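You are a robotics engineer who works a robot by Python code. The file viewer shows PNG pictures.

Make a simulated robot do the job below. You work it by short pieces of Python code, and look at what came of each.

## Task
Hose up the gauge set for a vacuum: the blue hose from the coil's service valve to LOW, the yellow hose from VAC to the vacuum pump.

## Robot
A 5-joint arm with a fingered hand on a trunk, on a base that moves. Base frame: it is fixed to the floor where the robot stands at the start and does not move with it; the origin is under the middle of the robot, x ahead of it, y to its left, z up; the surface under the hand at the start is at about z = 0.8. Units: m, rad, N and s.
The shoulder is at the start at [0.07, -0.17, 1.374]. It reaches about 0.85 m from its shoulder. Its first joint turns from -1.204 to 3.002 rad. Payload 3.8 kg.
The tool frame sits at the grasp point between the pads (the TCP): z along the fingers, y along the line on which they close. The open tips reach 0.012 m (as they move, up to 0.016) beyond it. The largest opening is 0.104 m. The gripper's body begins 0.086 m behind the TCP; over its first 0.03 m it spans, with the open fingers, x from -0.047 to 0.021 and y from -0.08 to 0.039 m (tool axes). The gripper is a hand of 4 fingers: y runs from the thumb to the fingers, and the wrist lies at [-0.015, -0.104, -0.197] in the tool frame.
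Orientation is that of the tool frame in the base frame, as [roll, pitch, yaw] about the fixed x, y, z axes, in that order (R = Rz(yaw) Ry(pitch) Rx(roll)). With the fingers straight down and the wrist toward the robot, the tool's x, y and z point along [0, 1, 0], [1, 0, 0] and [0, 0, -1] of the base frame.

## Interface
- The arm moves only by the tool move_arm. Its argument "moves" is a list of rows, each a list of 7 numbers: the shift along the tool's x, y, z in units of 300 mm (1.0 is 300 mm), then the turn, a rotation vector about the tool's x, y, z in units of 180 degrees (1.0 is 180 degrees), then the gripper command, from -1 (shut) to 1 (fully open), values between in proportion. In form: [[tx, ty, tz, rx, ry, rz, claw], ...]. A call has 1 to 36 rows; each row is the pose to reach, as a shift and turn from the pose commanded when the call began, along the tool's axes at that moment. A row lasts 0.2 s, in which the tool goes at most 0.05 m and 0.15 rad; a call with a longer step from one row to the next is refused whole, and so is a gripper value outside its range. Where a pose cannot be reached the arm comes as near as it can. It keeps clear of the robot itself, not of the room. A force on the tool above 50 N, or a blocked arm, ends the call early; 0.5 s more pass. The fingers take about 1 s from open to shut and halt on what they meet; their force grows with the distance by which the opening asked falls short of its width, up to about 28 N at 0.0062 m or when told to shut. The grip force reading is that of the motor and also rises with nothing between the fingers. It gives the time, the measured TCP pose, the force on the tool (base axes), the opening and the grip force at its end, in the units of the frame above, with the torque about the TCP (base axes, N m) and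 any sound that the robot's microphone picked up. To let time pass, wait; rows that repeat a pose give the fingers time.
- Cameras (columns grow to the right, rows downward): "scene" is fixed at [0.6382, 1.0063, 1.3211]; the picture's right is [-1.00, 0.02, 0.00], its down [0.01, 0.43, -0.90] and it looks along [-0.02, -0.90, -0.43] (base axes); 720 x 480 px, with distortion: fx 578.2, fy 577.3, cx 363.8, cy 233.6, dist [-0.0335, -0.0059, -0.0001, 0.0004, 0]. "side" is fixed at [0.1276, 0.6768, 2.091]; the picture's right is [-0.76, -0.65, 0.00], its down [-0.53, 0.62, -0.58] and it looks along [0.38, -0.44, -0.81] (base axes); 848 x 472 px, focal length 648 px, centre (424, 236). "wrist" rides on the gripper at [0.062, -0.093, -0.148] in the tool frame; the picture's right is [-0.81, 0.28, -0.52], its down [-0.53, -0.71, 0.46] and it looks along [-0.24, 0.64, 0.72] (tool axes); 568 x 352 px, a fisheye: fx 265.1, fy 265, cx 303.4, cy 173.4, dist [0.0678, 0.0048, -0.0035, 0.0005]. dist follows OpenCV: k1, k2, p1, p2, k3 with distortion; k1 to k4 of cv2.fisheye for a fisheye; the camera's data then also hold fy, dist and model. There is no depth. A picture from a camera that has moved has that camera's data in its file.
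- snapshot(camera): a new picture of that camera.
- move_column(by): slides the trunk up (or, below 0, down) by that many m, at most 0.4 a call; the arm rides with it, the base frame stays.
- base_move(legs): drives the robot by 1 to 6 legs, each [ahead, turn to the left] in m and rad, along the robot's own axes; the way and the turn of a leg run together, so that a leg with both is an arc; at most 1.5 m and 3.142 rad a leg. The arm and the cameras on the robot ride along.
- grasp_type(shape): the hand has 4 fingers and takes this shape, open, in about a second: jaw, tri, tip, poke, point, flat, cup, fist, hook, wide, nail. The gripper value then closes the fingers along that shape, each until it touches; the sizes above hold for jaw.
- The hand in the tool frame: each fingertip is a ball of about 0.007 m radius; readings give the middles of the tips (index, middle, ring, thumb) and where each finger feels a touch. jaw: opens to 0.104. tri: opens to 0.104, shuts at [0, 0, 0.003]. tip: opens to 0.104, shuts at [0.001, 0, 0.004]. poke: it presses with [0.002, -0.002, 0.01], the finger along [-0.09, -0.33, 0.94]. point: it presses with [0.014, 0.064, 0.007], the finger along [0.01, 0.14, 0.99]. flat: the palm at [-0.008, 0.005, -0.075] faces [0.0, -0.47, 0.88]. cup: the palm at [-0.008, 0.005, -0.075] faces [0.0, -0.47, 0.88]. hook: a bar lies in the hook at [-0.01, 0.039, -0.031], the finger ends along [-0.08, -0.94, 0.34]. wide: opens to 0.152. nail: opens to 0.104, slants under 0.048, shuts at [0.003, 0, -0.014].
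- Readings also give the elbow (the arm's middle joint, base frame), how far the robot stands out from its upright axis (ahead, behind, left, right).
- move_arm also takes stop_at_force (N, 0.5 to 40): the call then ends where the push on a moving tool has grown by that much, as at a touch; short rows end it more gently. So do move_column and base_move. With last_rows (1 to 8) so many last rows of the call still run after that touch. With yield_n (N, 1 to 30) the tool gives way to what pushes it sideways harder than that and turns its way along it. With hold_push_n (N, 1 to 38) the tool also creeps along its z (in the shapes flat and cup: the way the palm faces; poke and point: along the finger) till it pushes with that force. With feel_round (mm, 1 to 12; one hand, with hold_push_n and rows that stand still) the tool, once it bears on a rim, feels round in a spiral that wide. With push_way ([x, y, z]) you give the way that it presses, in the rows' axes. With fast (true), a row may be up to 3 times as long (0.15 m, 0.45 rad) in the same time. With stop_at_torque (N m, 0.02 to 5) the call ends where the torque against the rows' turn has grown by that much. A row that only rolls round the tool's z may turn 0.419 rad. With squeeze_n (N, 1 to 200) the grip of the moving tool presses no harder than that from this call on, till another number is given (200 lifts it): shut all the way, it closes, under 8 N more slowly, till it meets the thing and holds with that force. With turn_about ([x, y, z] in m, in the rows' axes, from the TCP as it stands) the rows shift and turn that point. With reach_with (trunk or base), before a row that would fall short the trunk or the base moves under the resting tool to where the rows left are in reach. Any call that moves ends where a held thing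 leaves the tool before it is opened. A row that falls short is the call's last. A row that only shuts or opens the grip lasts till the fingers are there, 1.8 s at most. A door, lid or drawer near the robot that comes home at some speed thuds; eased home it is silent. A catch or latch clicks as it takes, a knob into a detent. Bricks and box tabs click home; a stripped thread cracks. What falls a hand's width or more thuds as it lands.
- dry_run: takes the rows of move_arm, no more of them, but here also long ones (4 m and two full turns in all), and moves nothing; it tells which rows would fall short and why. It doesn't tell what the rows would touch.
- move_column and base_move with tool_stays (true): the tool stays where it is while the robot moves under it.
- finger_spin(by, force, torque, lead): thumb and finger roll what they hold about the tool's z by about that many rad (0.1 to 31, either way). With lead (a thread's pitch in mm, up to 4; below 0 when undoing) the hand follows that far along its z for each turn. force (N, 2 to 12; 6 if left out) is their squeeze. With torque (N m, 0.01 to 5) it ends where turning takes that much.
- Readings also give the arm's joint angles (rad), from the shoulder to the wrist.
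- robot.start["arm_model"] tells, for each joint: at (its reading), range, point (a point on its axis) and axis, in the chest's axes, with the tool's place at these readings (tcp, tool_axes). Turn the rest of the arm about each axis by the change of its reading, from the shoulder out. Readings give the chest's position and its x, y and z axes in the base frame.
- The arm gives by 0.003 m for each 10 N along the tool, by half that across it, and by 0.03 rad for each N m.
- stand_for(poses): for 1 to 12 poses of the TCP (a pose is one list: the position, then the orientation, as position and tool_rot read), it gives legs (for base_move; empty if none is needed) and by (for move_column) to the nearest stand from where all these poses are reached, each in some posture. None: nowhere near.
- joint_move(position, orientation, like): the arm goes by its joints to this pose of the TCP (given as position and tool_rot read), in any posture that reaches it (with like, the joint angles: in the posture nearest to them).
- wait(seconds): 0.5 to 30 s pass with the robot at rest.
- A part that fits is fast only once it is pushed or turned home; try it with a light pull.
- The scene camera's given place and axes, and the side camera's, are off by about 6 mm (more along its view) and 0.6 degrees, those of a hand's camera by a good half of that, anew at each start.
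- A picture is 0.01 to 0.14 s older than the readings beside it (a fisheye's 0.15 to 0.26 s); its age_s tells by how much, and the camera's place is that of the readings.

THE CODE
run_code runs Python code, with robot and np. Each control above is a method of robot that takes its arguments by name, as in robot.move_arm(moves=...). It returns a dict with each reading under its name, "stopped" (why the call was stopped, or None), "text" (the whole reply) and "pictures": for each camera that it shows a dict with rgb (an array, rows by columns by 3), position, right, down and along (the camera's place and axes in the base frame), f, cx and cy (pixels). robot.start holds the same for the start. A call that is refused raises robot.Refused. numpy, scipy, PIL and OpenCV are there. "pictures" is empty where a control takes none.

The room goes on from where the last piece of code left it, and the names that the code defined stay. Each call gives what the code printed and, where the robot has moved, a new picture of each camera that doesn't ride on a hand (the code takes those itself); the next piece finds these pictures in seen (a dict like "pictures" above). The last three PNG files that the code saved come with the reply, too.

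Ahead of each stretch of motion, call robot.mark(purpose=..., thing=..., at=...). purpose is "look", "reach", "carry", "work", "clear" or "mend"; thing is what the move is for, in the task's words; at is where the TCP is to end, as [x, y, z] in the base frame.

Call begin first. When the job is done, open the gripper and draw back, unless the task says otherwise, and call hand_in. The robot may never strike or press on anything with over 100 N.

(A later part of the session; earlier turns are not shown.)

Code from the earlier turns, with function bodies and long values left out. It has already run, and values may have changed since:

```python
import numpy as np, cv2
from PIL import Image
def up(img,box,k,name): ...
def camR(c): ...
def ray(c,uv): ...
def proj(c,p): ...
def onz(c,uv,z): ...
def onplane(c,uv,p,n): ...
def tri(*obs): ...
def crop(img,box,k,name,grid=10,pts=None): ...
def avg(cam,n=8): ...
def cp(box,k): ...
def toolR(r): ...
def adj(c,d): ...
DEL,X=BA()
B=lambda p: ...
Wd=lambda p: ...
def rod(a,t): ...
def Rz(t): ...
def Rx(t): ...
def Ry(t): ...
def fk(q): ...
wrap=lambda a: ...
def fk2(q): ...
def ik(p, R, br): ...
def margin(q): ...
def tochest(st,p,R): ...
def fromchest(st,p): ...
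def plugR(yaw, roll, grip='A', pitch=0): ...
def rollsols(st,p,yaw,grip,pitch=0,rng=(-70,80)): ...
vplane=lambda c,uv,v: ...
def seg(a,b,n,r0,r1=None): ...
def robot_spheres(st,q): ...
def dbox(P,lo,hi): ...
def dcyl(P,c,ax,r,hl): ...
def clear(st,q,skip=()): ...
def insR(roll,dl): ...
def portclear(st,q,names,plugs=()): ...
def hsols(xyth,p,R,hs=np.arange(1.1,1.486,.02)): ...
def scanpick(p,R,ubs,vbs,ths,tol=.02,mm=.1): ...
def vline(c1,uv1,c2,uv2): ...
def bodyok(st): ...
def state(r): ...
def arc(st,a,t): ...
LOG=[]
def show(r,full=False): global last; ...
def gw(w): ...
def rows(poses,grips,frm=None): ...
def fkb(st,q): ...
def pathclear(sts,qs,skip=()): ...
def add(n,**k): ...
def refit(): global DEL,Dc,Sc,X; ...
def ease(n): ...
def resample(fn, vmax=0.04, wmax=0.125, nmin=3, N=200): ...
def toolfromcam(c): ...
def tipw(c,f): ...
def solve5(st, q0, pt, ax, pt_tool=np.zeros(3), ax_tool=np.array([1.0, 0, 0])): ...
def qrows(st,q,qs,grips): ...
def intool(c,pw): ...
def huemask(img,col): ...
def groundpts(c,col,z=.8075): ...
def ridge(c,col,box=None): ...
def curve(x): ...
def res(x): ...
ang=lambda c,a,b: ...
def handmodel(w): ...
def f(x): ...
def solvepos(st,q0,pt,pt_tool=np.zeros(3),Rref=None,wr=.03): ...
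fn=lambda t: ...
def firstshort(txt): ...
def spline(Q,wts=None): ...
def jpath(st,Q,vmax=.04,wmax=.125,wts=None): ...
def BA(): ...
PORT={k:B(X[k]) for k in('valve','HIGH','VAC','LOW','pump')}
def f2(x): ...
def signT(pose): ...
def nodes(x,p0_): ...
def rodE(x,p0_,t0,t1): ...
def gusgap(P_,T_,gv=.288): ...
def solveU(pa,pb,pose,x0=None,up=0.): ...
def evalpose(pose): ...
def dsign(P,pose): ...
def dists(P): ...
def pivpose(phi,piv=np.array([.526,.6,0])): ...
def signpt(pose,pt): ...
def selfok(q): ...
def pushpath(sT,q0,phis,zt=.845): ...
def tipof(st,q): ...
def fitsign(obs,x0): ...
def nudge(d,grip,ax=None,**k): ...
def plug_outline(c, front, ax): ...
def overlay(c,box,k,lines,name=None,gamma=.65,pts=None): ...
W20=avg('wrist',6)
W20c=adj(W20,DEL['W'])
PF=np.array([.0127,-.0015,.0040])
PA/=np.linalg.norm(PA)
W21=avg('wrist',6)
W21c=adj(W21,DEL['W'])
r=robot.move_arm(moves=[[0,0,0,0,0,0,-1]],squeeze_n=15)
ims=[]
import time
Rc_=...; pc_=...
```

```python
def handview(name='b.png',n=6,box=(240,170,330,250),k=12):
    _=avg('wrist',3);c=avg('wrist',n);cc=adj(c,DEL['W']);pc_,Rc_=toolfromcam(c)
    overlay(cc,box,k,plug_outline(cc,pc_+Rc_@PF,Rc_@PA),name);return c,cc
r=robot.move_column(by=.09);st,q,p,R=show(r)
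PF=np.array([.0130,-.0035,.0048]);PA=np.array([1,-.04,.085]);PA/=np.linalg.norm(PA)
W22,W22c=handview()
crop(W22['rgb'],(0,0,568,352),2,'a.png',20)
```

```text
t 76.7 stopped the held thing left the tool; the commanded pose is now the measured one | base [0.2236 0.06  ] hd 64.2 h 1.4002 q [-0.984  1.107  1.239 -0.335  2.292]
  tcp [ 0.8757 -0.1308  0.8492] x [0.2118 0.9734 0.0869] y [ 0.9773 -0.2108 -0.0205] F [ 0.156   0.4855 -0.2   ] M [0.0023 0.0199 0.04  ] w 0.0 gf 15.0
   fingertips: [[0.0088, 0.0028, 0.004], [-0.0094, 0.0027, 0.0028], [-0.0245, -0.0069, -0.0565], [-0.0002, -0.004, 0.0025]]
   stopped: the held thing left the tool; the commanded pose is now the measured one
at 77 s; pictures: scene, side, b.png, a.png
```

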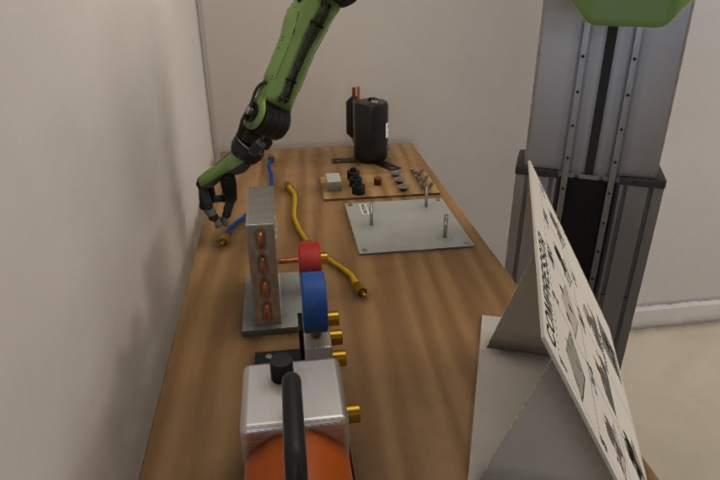

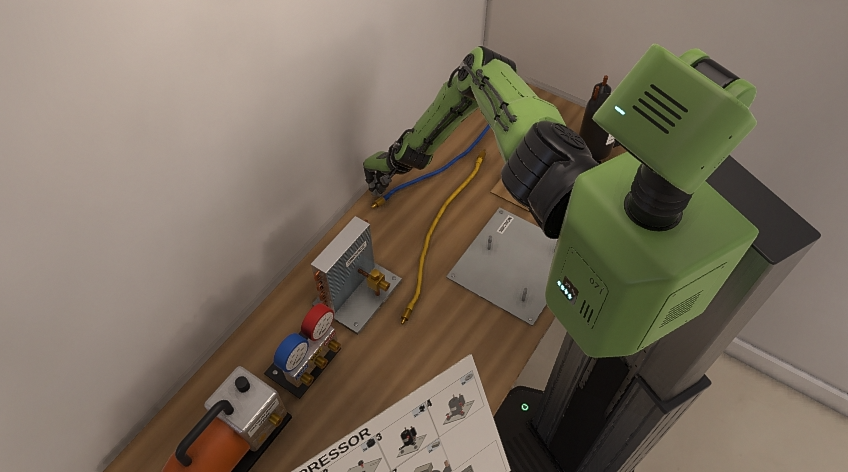

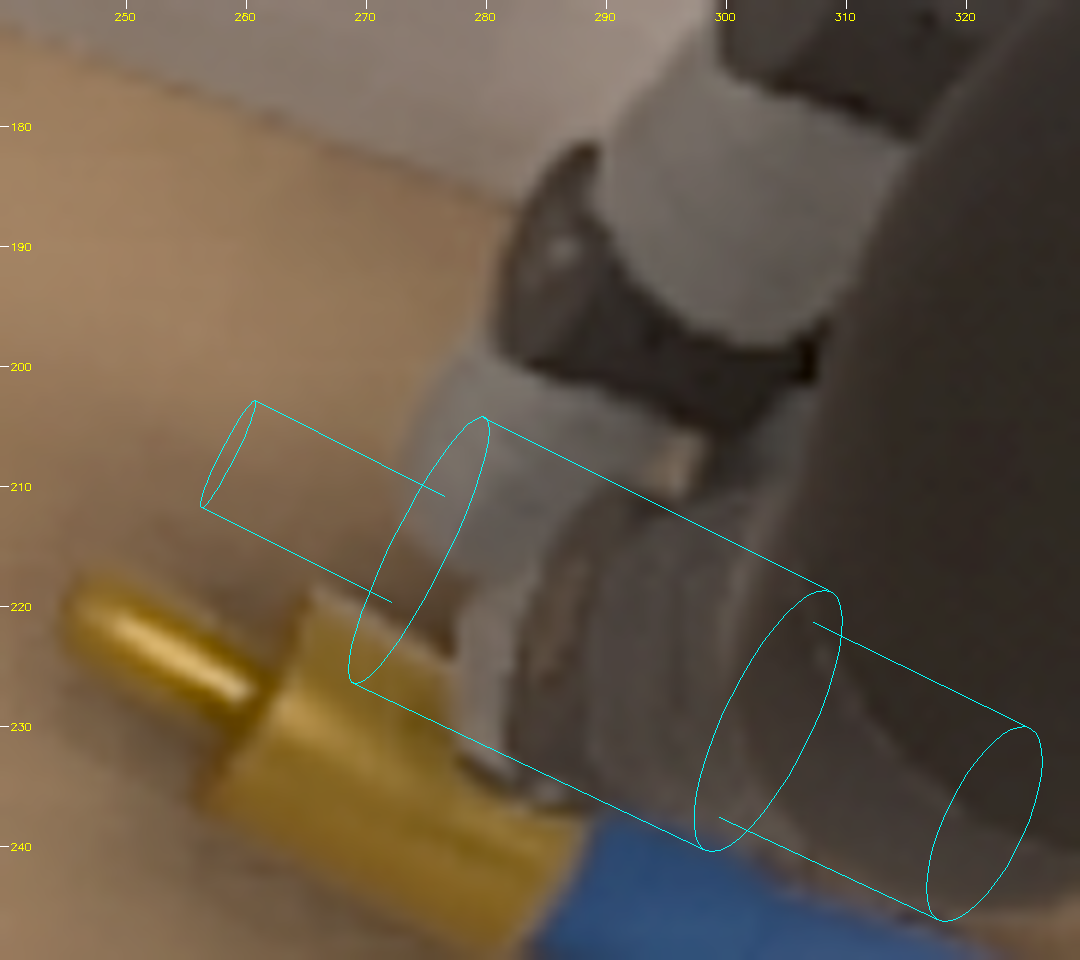

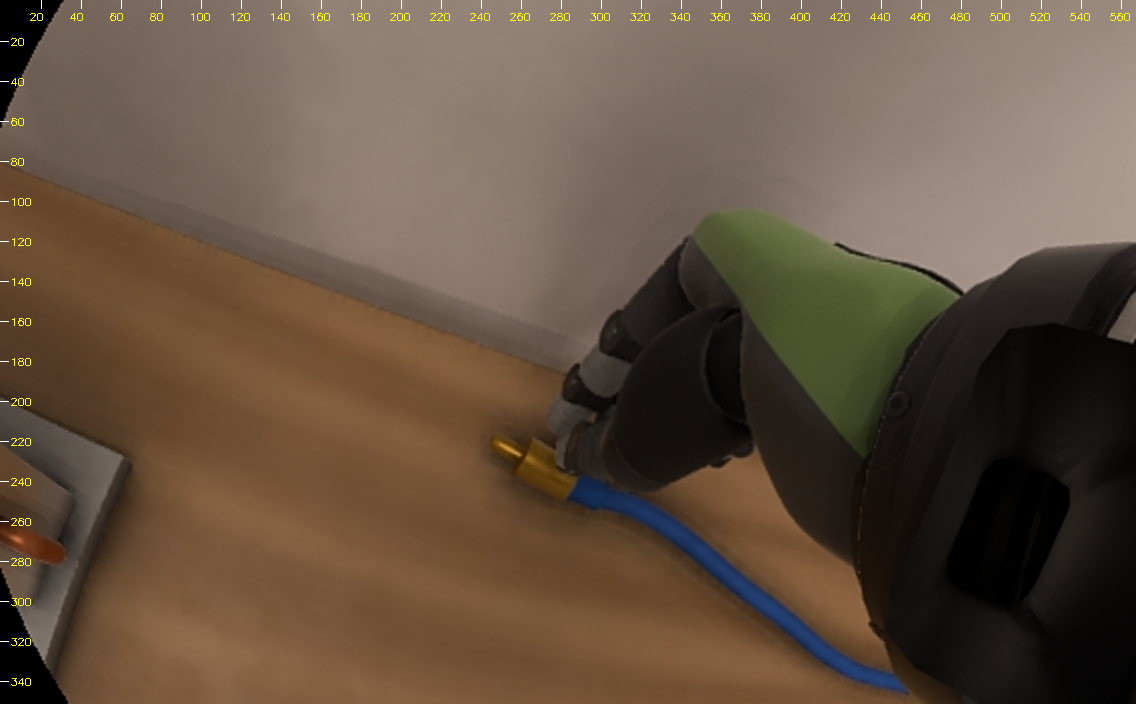

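```python
S30=avg('scene',6);D30=avg('side',6);_=avg('wrist',2);W30=avg('wrist',8)
Image.fromarray(cv2.resize(S30['rgb'],None,fx=2,fy=2,interpolation=cv2.INTER_CUBIC)).save('a.png')
Image.fromarray(cv2.resize(D30['rgb'],None,fx=2,fy=2,interpolation=cv2.INTER_CUBIC)).save('b.png')
Image.fromarray(cv2.resize(W30['rgb'],None,fx=3,fy=3,interpolation=cv2.INTER_CUBIC)).save('c.png')
```

```text
at 77 s; pictures: a.png, b.png, c.png
```

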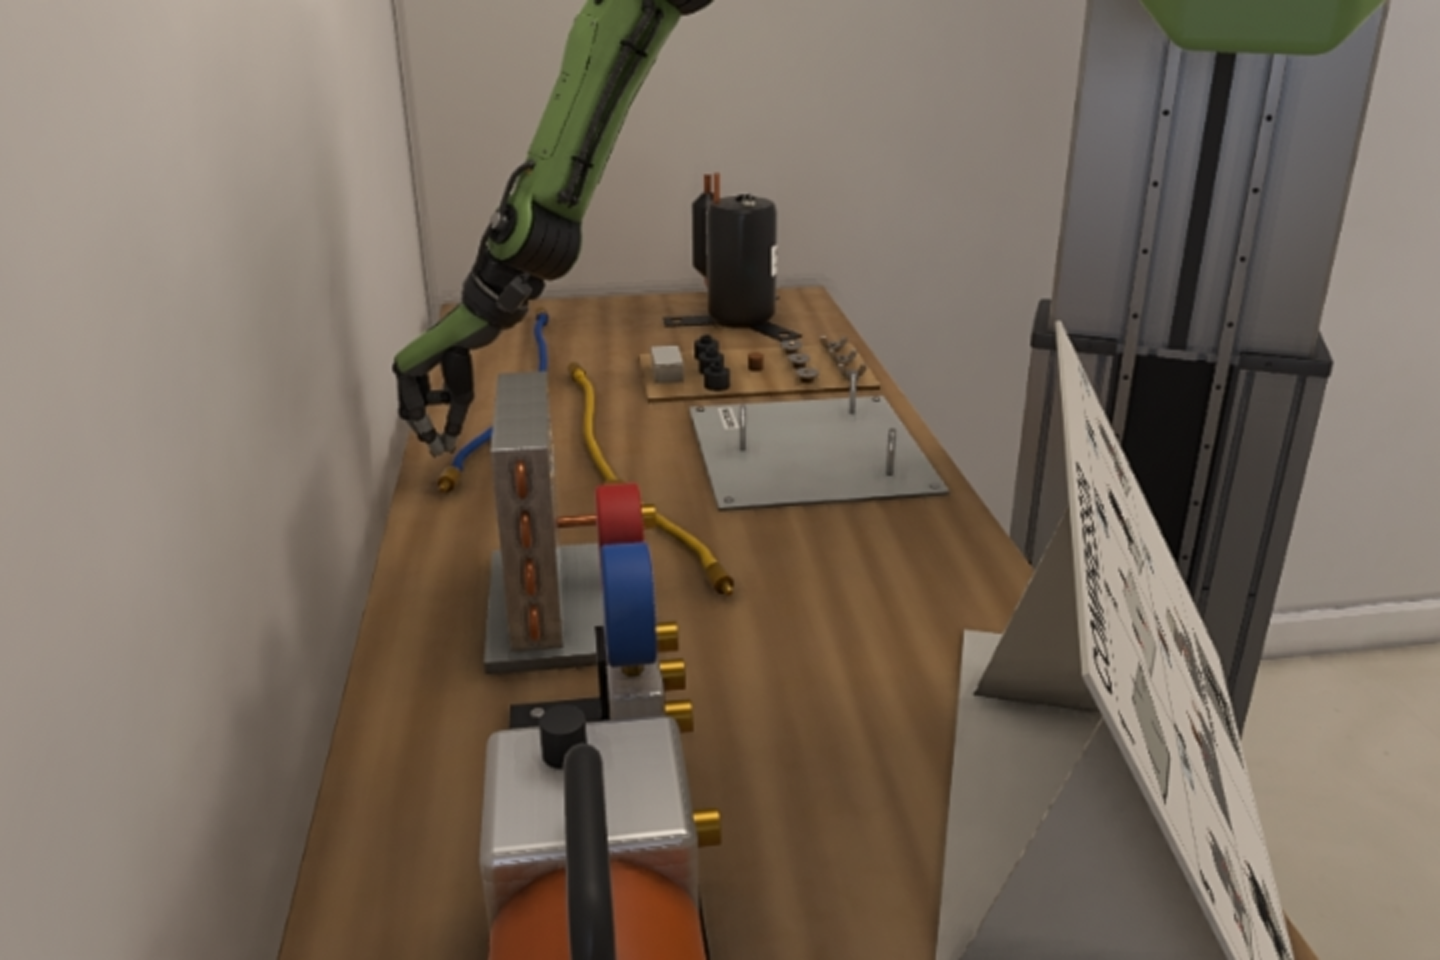

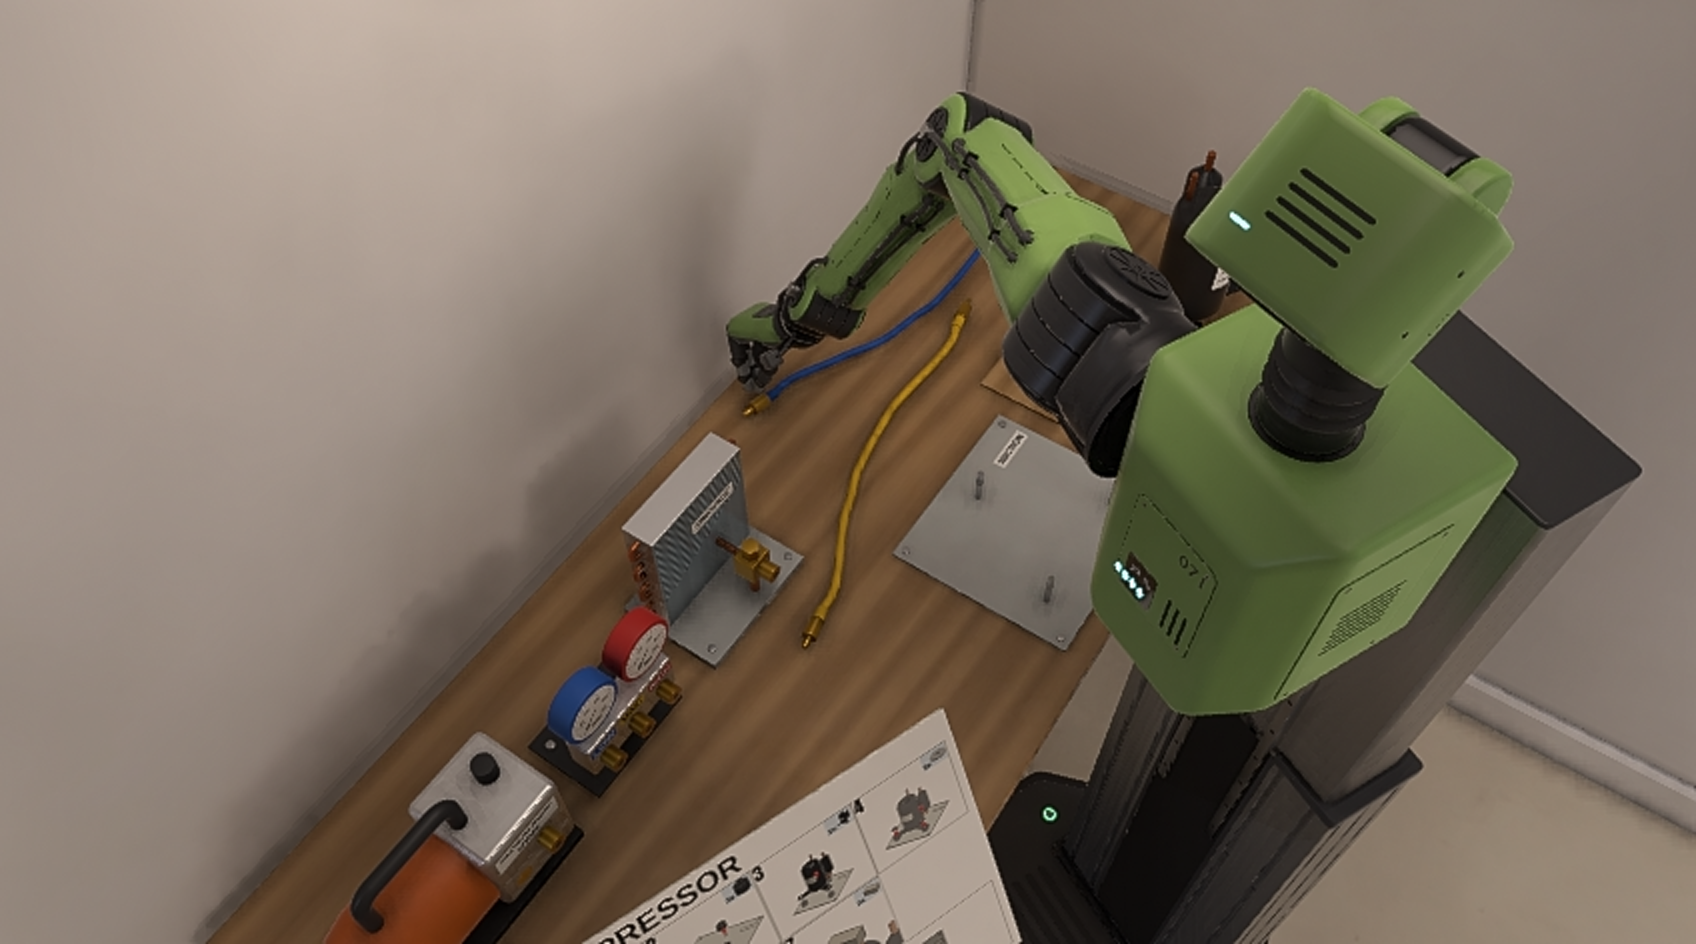

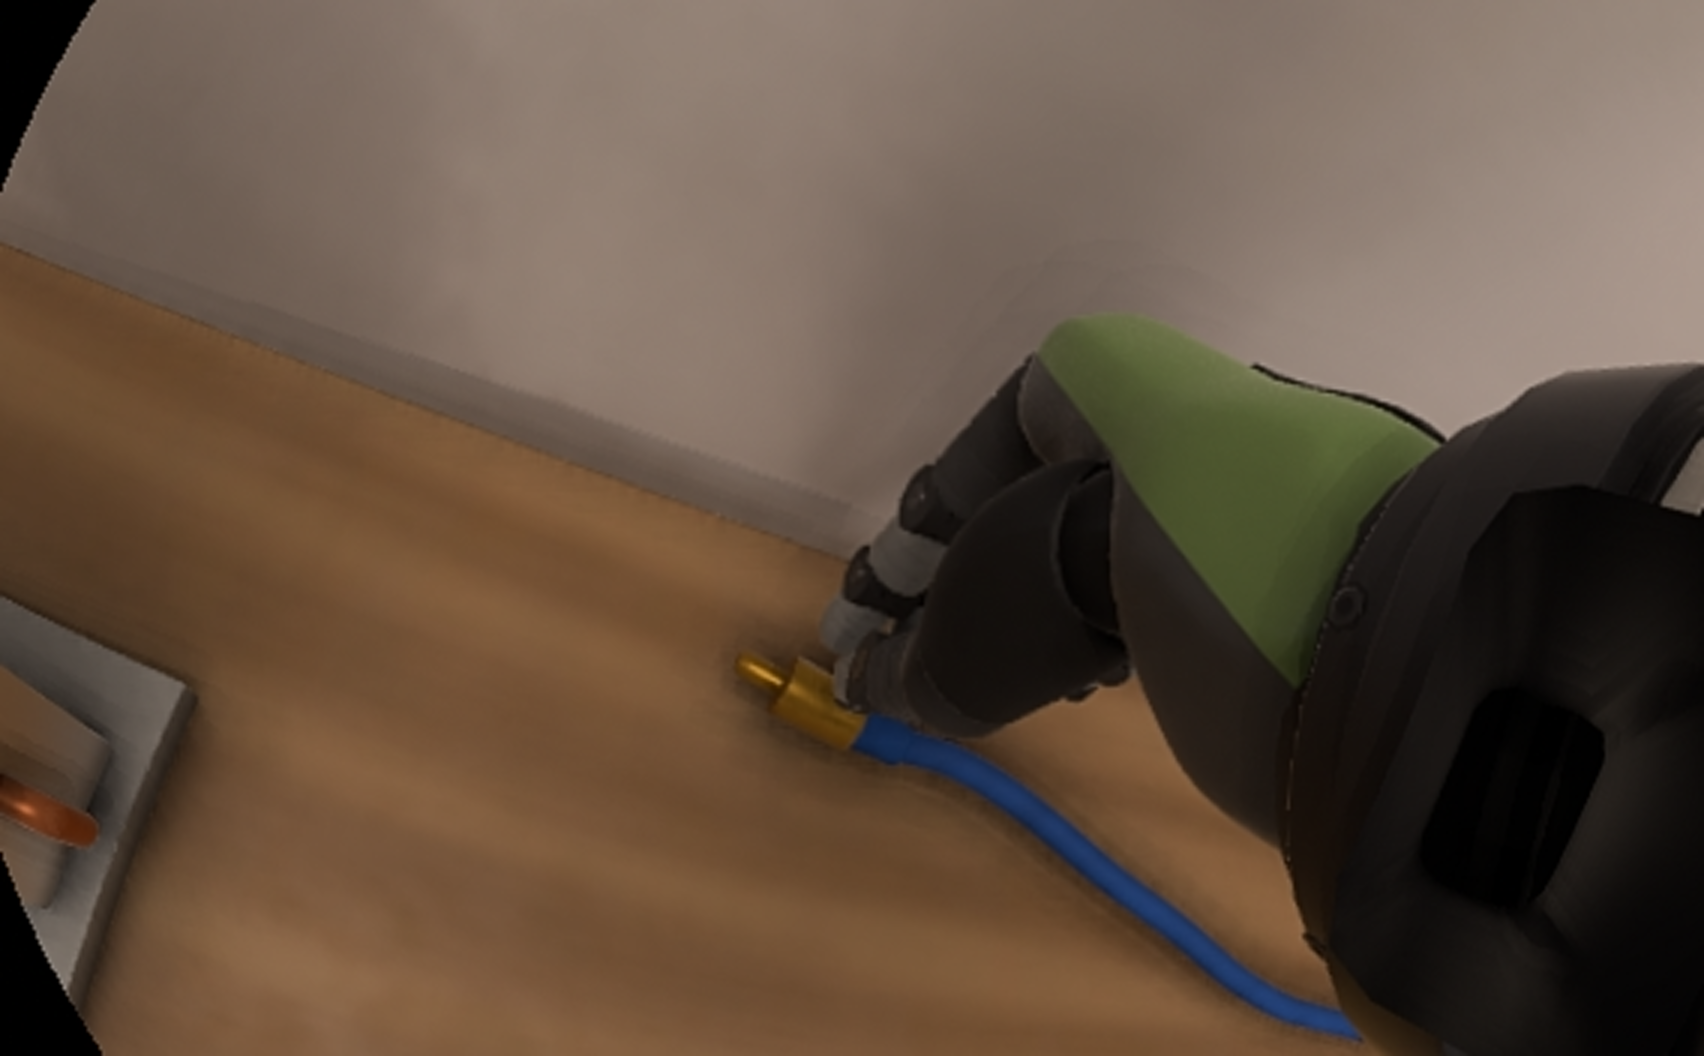

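```python
for i,r in enumerate(LOG):
    st,q,p,R=state(r)
    ex=[l for l in r['text'].split('\n') if not l.startswith(('t:','position','tool_rot','force:','moment','gripper_w','gripper_f','shape','joint angles','elbow','trunk travel','robot x','stands out','chest','at '))]
    print(i,'t',r['t'],'p',p.round(4),'x',R[:,0].round(2),'y',R[:,1].round(2),'h %.4f'%st[3],'F',B(r['force']).round(1),'w',r['gripper_width'],'gf',r['gripper_force'],r['shape'])
    for l in ex: print('      ',l)
```

```text
.0074, 0.0044], [-0.0242, -0.0053, -0.0659], [0.0004, -0.0113, 0.0047]]
14 t 33.5 p [ 0.8089 -0.3847  0.9019] x [0.16 0.99 0.07] y [ 0.99 -0.16  0.05] h 1.2615 F [-0.5 -1.1 -1. ] w 0.0 gf 12.2 tri
       fingertips: [[0.0078, 0.0061, 0.0058], [-0.0084, 0.0057, 0.0036], [-0.0242, -0.0053, -0.0659], [-0.0002, -0.0117, 0.004]]
       joints allow a turn about the tool's z of: [0.0, 0.0]
15 t 35.1 p [ 0.8089 -0.3863  0.8183] x [0.15 0.99 0.07] y [ 0.99 -0.16  0.05] h 1.1782 F [-0.8 -0.1  0.2] w 0.0 gf 12.4 tri
       fingertips: [[0.0106, 0.0045, 0.0051], [-0.0085, 0.0049, 0.004], [-0.0242, -0.0053, -0.0659], [-0.0002, -0.0117, 0.004]]
16 t 36.7 p [ 0.788  -0.4448  0.8183] x [0.01 1.   0.06] y [ 1.   -0.02  0.05] h 1.1780 F [ 0.2  0.5 -1.1] w 0.0 gf 11.6 tri
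       fingertips: [[0.0106, 0.0045, 0.0051], [-0.0085, 0.0049, 0.004], [-0.0242, -0.0053, -0.0659], [-0.0002, -0.0117, 0.004]]
       joints allow a turn about the tool's z of: [0.0, 0.0]
17 t 37.9 p [ 0.7882 -0.4447  0.8185] x [0.02 1.   0.07] y [ 1.   -0.02  0.05] h 1.1780 F [-0.  -0.2  0.5] w 0.0315 gf 0.1 tri
       mean force: [0.12, -0.27, -0.03]
       fingertips: [[0.0094, 0.0224, 0.004], [-0.0078, 0.0223, 0.0041], [-0.0254, -0.0068, -0.0551], [-0.0005, -0.0227, 0.0031]]
       joints allow a turn about the tool's z of: [0.0, 0.0]
18 t 40.8 p [ 0.7883 -0.4457  1.0176] x [0.02 1.   0.07] y [ 1.   -0.02  0.05] h 1.3778 F [0.  0.2 0. ] w 0.0315 gf 0.1 tri
       fingertips: [[0.0094, 0.0224, 0.004], [-0.0078, 0.0223, 0.0041], [-0.0254, -0.0068, -0.0551], [-0.0005, -0.0227, 0.0031]]
19 t 44.5 p [ 0.6018 -0.1273  0.9143] x [ 0.78 -0.14  0.61] y [ 0.31 -0.76 -0.57] h 1.3779 F [-0.2  0.8 -0.3] w 0.0045 gf 0.0 tri
       fingertips: [[0.0078, 0.0073, 0.004], [-0.0088, 0.0052, 0.0016], [-0.025, -0.0071, -0.058], [0.0005, -0.0006, 0.0]]
       joints allow a turn about the tool's z of: [0.0, 0.0]
20 t 46.7 p [0.6122 0.1093 0.9137] x [0.73 0.31 0.61] y [ 0.68 -0.47 -0.57] h 1.3779 F [0.  0.2 0.3] w 0.0032 gf 0.0 tri
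       fingertips: [[0.0095, 0.0082, 0.0043], [-0.009, 0.0095, 0.0041], [-0.0255, -0.0072, -0.0549], [-0.0002, -0.0091, 0.0024]]
21 t 49.1 p [0.6278 0.2863 0.8418] x [0.75 0.35 0.56] y [ 0.66 -0.37 -0.66] h 1.3776 F [ 0.9  0.2 -0.5] w 0.0032 gf 0.0 tri
       fingertips: [[0.0095, 0.0082, 0.0043], [-0.009, 0.0095, 0.0041], [-0.0255, -0.0072, -0.0549], [-0.0002, -0.0091, 0.0024]]
       joints allow a turn about the tool's z of: [0.0, 0.0]
22 t 52.0 p [0.604  0.2867 0.8423] x [0.77 0.33 0.55] y [ 0.64 -0.36 -0.68] h 1.3776 F [ 0.8 -0.8  1.1] w 0.0029 gf 0.1 tri
       fingertips: [[0.0095, 0.0082, 0.0043], [-0.009, 0.0095, 0.0041], [-0.0255, -0.0072, -0.0549], [-0.001, -0.0093, 0.0039]]
       touch: [-, -, -, [-0.0062, -0.013, 0.0038]]
       joints allow a turn about the tool's z of: [0.0, 0.0]
23 t 54.0 p [0.5359 0.2913 0.8433] x [0.72 0.42 0.55] y [ 0.68 -0.28 -0.68] h 1.3776 F [-0.3 -0.2  0.1] w 0.0032 gf 0.1 tri
       fingertips: [[0.0095, 0.0082, 0.0043], [-0.009, 0.0095, 0.0041], [-0.0255, -0.0072, -0.0549], [-0.001, -0.0093, 0.0039]]
       touch: [-, -, -, [-0.008, -0.0167, -0.0053]]
24 t 56.0 p [0.4717 0.29   0.8423] x [0.67 0.5  0.55] y [ 0.71 -0.2  -0.68] h 1.3762 F [ 0.1  0.1 -0.5] w 0.0041 gf 0.0 tri
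       fingertips: [[0.0095, 0.0082, 0.0043], [-0.009, 0.0095, 0.0041], [-0.0255, -0.0072, -0.0549], [-0.001, -0.0093, 0.0039]]
       touch: [-, -, -, [-0.0052, -0.0198, -0.0106]]
25 t 57.0 p [0.4713 0.2909 0.8803] x [0.67 0.5  0.55] y [ 0.71 -0.2  -0.68] h 1.4157 F [-0.3 -0.4  0.2] w 0.0034 gf 0.0 tri
       fingertips: [[0.0095, 0.0082, 0.0043], [-0.009, 0.0095, 0.0041], [-0.0255, -0.0072, -0.0549], [0.0001, -0.0085, 0.0029]]
26 t 61.5 p [ 0.7851 -0.3095  0.867 ] x [0.3  0.95 0.08] y [ 0.95 -0.3  -0.02] h 1.4156 F [-0.1 -0.4 -0.5] w 0.0324 gf 0.1 tri
       fingertips: [[0.0094, 0.0229, 0.0045], [-0.0096, 0.0231, 0.0033], [-0.0255, -0.0072, -0.0549], [-0.0008, -0.0239, 0.0026]]
       joints allow a turn about the tool's z of: [0.0, 0.0]
27 t 63.3 p [ 0.8749 -0.1219  0.8683] x [0.21 0.97 0.08] y [ 0.98 -0.21 -0.02] h 1.4162 F [-0.4 -0.1  0.1] w 0.0324 gf 0.0 tri
       fingertips: [[0.0094, 0.0229, 0.0045], [-0.0096, 0.0231, 0.0033], [-0.0255, -0.0072, -0.0549], [-0.0008, -0.0239, 0.0026]]
28 t 63.9 p [ 0.8735 -0.1265  0.8638] x [0.21 0.97 0.08] y [ 0.98 -0.21 -0.02] h 1.4153 F [-0.7 -0.9  0.3] w 0.0297 gf 0.1 tri
       fingertips: [[0.0092, 0.0199, 0.0034], [-0.0081, 0.0211, 0.0023], [-0.0258, -0.0073, -0.0559], [-0.0003, -0.019, 0.0018]]
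       joints allow a turn about the tool's z of: [0.0, 0.0]
29 t 65.0 p [ 0.8729 -0.1264  0.8207] x [0.21 0.97 0.08] y [ 0.98 -0.21 -0.02] h 1.3693 F [-0.3  0.5 -0.1] w 0.0272 gf 0.0 tri
       fingertips: [[0.0089, 0.0218, 0.0039], [-0.0092, 0.0202, 0.0046], [-0.0257, -0.0067, -0.0547], [0.0003, -0.023, 0.0029]]
30 t 66.3 p [ 0.8745 -0.1266  0.8137] x [0.21 0.97 0.08] y [ 0.98 -0.21 -0.02] h 1.3641 F [-0.1  0.5  1.1] w 0.0286 gf 0.1 tri
       fingertips: [[0.0089, 0.0218, 0.0039], [-0.0094, 0.0217, 0.0043], [-0.0257, -0.0067, -0.0547], [0.0003, -0.023, 0.0029]]
       touch: [-, [-0.0128, 0.0196, 0.0119], -, -]
       stopped: the force on the tool changed by as much as was asked; the commanded pose is now the measured one
31 t 67.4 p [ 0.8742 -0.1265  0.8142] x [0.21 0.97 0.09] y [ 0.98 -0.21 -0.02] h 1.3640 F [-0.1 -0.7  0.2] w 0.0112 gf 28.0 tri
       mean force: [-0.02, -0.14, 0.13]
       fingertips: [[0.0104, 0.0122, 0.004], [-0.0089, 0.0134, 0.0041], [-0.0254, -0.007, -0.0562], [0.0002, -0.0135, 0.0032]]
       touch: [[0.009, 0.0073, 0.0041], [-0.009, 0.0087, 0.0031], -, [0.0003, -0.0083, 0.0027]]
       joints allow a turn about the tool's z of: [0.0, 0.0]
32 t 69.7 p [ 0.8732 -0.1311  0.8144] x [0.21 0.97 0.08] y [ 0.98 -0.21 -0.02] h 1.3640 F [-0.3  0.2 -0.8] w 0.0112 gf 27.6 tri
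       mean force: [-0.03, -0.11, 0.31]
       fingertips: [[0.009, 0.0121, 0.0031], [-0.0077, 0.0123, 0.0036], [-0.0254, -0.007, -0.0562], [0.0002, -0.0135, 0.0032]]
       touch: [[0.008, 0.0075, 0.0033], [-0.0089, 0.0089, 0.0029], -, [0.0005, -0.0092, 0.0036]]
       joints allow a turn about the tool's z of: [0.0, 0.0]
33 t 71.8 p [ 0.8738 -0.1309  0.874 ] x [0.21 0.97 0.09] y [ 0.98 -0.21 -0.02] h 1.4246 F [ 0.1 -0.3 -0.3] w 0.0076 gf 28.5 tri
       fingertips: [[0.0109, 0.0085, 0.0037], [-0.0094, 0.0134, 0.0029], [-0.0251, -0.0033, -0.0659], [-0.0002, -0.0135, 0.0015]]
       touch: [[0.0106, 0.0078, 0.004], [-0.0096, 0.0091, 0.0026], -, [-0.0001, -0.0087, 0.0028]]
34 t 73.1 p [ 0.8743 -0.1319  0.8155] x [0.21 0.97 0.09] y [ 0.98 -0.21 -0.02] h 1.3659 F [-0.7 -0.1 -0.6] w 0.0076 gf 28.2 tri
       fingertips: [[0.0091, 0.0098, 0.0042], [-0.0102, 0.0122, 0.0034], [-0.0251, -0.0033, -0.0659], [-0.0002, -0.0135, 0.0015]]
       touch: [[0.0082, 0.0087, 0.004], [-0.0102, 0.0073, 0.0037], -, [0.0002, -0.0088, 0.0032]]
35 t 74.4 p [ 0.8736 -0.1295  0.8143] x [0.21 0.97 0.09] y [ 0.98 -0.21 -0.02] h 1.3664 F [-0.9  0.3  0. ] w 0.0231 gf 0.0 tri
       mean force: [0.02, 0.07, -0.43]
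       fingertips: [[0.0084, 0.0191, 0.0036], [-0.009, 0.0179, 0.0046], [-0.0257, -0.0079, -0.0574], [0.0008, -0.0193, 0.0031]]
       joints allow a turn about the tool's z of: [0.0, 0.0]
36 t 75.3 p [ 0.8737 -0.1295  0.8142] x [0.21 0.97 0.08] y [ 0.98 -0.21 -0.02] h 1.3664 F [-0.6 -0.7 -0.1] w 0.0117 gf 14.2 tri
       mean force: [0.09, 0.22, 0.21]
       fingertips: [[0.0084, 0.0115, 0.0038], [-0.0087, 0.0124, 0.0046], [-0.0254, -0.0068, -0.0556], [-0.0006, -0.0156, 0.0028]]
       touch: [[0.0092, 0.0066, 0.0064], [-0.0093, 0.0066, 0.0049], -, [-0.001, -0.01, 0.0038]]
       joints allow a turn about the tool's z of: [0.0, 0.0]
37 t 76.7 p [ 0.8757 -0.1308  0.8492] x [0.21 0.97 0.09] y [ 0.98 -0.21 -0.02] h 1.4002 F [ 0.2  0.5 -0.2] w 0.0 gf 15.0 tri
       fingertips: [[0.0088, 0.0028, 0.004], [-0.0094, 0.0027, 0.0028], [-0.0245, -0.0069, -0.0565], [-0.0002, -0.004, 0.0025]]
       stopped: the held thing left the tool; the commanded pose is now the measured one
at 77 s; pictures: none, as the robot has not moved
```

```python
for i,r in enumerate(LOG[:15]):
    st,q,p,R=state(r)
    ex=[l for l in r['text'].split('\n') if not l.startswith(('t:','position','tool_rot','force:','moment','gripper_w','gripper_f','shape','joint angles','elbow','trunk travel','robot x','stands out','chest','at ','joints allow'))]
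    print(i,'t',r['t'],'p',p.round(4),'x',R[:,0].round(2),'y',R[:,1].round(2),'h %.4f'%st[3],'F',B(r['force']).round(1),'w',r['gripper_width'],'gf',r['gripper_force'],r['shape'])
    for l in ex: print('      ',l)
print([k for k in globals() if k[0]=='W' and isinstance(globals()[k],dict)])
print(robot.start['text'])
```

```text
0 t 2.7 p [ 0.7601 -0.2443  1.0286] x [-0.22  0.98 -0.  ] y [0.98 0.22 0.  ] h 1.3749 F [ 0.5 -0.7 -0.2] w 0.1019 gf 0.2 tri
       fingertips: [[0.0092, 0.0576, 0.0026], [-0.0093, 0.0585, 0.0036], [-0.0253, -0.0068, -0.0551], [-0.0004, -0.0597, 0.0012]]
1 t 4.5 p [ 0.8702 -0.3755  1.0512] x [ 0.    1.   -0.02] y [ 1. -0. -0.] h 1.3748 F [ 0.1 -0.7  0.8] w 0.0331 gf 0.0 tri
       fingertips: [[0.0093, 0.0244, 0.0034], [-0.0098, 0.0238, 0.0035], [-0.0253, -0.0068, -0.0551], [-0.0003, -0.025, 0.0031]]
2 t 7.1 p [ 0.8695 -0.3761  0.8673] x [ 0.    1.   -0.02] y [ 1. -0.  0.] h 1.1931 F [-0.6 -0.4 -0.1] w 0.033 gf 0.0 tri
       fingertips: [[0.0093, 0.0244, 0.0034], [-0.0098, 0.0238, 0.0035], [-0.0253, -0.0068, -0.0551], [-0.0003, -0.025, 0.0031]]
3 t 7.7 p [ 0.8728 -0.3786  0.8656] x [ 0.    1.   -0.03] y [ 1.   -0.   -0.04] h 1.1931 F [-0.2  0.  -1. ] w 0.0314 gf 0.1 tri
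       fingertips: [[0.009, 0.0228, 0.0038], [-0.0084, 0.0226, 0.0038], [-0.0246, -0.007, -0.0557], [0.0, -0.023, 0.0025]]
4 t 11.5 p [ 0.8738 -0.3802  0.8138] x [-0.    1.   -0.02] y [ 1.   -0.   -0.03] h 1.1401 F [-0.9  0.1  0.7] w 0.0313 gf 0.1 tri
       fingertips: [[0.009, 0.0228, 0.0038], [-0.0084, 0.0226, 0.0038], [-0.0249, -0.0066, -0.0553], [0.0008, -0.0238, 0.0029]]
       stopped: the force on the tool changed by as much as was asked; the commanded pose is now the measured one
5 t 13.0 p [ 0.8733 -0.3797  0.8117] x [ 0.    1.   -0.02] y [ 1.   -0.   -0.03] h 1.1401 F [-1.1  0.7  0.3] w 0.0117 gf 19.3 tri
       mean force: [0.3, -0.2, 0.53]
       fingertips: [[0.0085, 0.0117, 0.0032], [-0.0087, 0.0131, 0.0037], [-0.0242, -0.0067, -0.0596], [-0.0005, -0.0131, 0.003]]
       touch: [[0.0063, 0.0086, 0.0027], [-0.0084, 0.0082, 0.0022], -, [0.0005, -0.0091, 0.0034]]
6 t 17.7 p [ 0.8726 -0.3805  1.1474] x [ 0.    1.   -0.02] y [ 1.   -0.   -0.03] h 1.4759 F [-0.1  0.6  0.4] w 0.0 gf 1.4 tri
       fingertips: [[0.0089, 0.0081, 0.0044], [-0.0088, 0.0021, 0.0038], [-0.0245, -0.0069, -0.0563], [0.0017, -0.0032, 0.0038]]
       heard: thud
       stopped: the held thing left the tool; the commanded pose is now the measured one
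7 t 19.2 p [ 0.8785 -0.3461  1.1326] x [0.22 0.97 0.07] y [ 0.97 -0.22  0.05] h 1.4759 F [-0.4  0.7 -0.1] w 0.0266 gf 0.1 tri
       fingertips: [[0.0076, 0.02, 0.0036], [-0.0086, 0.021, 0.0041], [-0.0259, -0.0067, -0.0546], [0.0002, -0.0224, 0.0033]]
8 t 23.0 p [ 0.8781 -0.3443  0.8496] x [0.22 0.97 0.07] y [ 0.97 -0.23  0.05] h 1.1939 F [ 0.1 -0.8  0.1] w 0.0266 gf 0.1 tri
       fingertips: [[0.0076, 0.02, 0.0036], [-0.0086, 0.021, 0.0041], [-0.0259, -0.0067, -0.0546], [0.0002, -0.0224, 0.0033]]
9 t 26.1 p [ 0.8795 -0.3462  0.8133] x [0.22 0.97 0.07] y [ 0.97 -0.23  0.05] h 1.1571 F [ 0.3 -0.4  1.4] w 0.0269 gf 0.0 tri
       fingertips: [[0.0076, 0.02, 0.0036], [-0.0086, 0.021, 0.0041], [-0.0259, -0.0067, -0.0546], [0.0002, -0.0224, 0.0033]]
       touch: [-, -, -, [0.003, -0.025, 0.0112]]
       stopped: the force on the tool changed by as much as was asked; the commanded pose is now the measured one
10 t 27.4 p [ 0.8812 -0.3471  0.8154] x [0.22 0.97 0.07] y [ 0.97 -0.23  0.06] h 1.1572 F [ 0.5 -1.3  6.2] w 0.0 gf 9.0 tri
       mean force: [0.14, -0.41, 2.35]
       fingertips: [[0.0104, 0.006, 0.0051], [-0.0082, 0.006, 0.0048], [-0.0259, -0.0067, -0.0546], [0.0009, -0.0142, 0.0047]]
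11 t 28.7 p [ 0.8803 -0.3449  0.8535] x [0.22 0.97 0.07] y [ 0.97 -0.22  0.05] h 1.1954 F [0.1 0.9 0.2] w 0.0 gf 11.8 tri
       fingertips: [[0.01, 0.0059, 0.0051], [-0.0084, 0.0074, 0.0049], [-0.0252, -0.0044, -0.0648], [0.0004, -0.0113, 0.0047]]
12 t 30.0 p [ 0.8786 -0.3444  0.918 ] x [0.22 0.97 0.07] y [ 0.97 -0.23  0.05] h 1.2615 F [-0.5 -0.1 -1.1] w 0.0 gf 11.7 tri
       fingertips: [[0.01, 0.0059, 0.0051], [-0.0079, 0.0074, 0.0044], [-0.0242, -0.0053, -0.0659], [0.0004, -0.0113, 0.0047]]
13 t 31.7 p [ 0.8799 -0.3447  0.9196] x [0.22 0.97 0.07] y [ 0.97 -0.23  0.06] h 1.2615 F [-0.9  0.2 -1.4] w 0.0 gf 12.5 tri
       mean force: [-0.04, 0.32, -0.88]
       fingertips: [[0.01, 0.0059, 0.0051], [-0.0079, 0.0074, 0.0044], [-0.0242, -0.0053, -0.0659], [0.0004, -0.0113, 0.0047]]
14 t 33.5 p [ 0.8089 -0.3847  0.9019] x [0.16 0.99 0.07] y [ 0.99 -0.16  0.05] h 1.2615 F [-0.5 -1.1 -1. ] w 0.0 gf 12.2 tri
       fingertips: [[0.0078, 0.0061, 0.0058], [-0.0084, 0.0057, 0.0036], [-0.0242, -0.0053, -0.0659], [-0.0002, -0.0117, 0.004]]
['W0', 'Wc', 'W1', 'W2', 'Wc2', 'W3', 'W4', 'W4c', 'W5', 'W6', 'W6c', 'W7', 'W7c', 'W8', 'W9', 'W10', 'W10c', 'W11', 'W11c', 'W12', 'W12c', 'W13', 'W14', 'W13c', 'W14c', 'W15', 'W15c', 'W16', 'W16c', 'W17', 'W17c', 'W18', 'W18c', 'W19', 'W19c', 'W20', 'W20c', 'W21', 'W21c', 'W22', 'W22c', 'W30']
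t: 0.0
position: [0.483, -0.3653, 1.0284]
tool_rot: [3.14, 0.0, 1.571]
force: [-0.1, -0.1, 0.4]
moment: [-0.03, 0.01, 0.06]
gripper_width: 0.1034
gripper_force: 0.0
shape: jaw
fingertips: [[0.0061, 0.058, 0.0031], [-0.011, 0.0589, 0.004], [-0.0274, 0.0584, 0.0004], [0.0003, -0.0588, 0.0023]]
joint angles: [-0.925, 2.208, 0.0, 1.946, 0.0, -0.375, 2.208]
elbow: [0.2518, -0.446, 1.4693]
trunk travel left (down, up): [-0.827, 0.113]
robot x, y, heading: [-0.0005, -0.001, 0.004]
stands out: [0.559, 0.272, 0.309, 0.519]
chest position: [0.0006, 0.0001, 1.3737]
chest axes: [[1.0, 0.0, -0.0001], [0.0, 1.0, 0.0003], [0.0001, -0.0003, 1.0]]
at 77 s; pictures: none, as the robot has not moved
```

```python
def g(im,ga=.55): return ((im/255.)**ga*255).astype(np.uint8)
ims=[]
for n in ['W16','W17','W18','W19','W20','W21']:
    c=globals()[n];o=crop(g(c['rgb']),(240,165,330,245),7,None,10);cv2.putText(o,n,(500,540),0,1,(255,255,255),2);ims.append(o)
    print(n,toolfromcam(c)[0])
Image.fromarray(np.vstack([np.hstack(ims[:3]),np.hstack(ims[3:])])).save('a.png')
ims=[]
for n in ['W4','W5','W6','W7','W10','W11']:
    c=globals()[n];o=crop(g(c['rgb']),(240,165,330,245),7,None,10);cv2.putText(o,n,(500,540),0,1,(255,255,255),2);ims.append(o)
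    print(n,toolfromcam(c)[0])
Image.fromarray(np.vstack([np.hstack(ims[:3]),np.hstack(ims[3:])])).save('b.png')
```

```text
W16 [0.4354 0.3406 0.8422]
W17 [ 0.8833 -0.0223  0.8665]
W18 [ 0.8826 -0.0258  0.8199]
W19 [ 0.8825 -0.0307  0.8129]
W20 [ 0.8842 -0.0305  0.8732]
W21 [ 0.8827 -0.0313  0.8153]
W4 [ 0.9113 -0.2779  0.8131]
W5 [ 0.911  -0.2778  0.8125]
W6 [ 0.911  -0.2784  1.1475]
W7 [ 0.9114 -0.2432  0.8503]
W10 [ 0.8483 -0.2919  0.8184]
W11 [ 0.8346 -0.3523  1.017 ]
at 77 s; pictures: a.png, b.png
```

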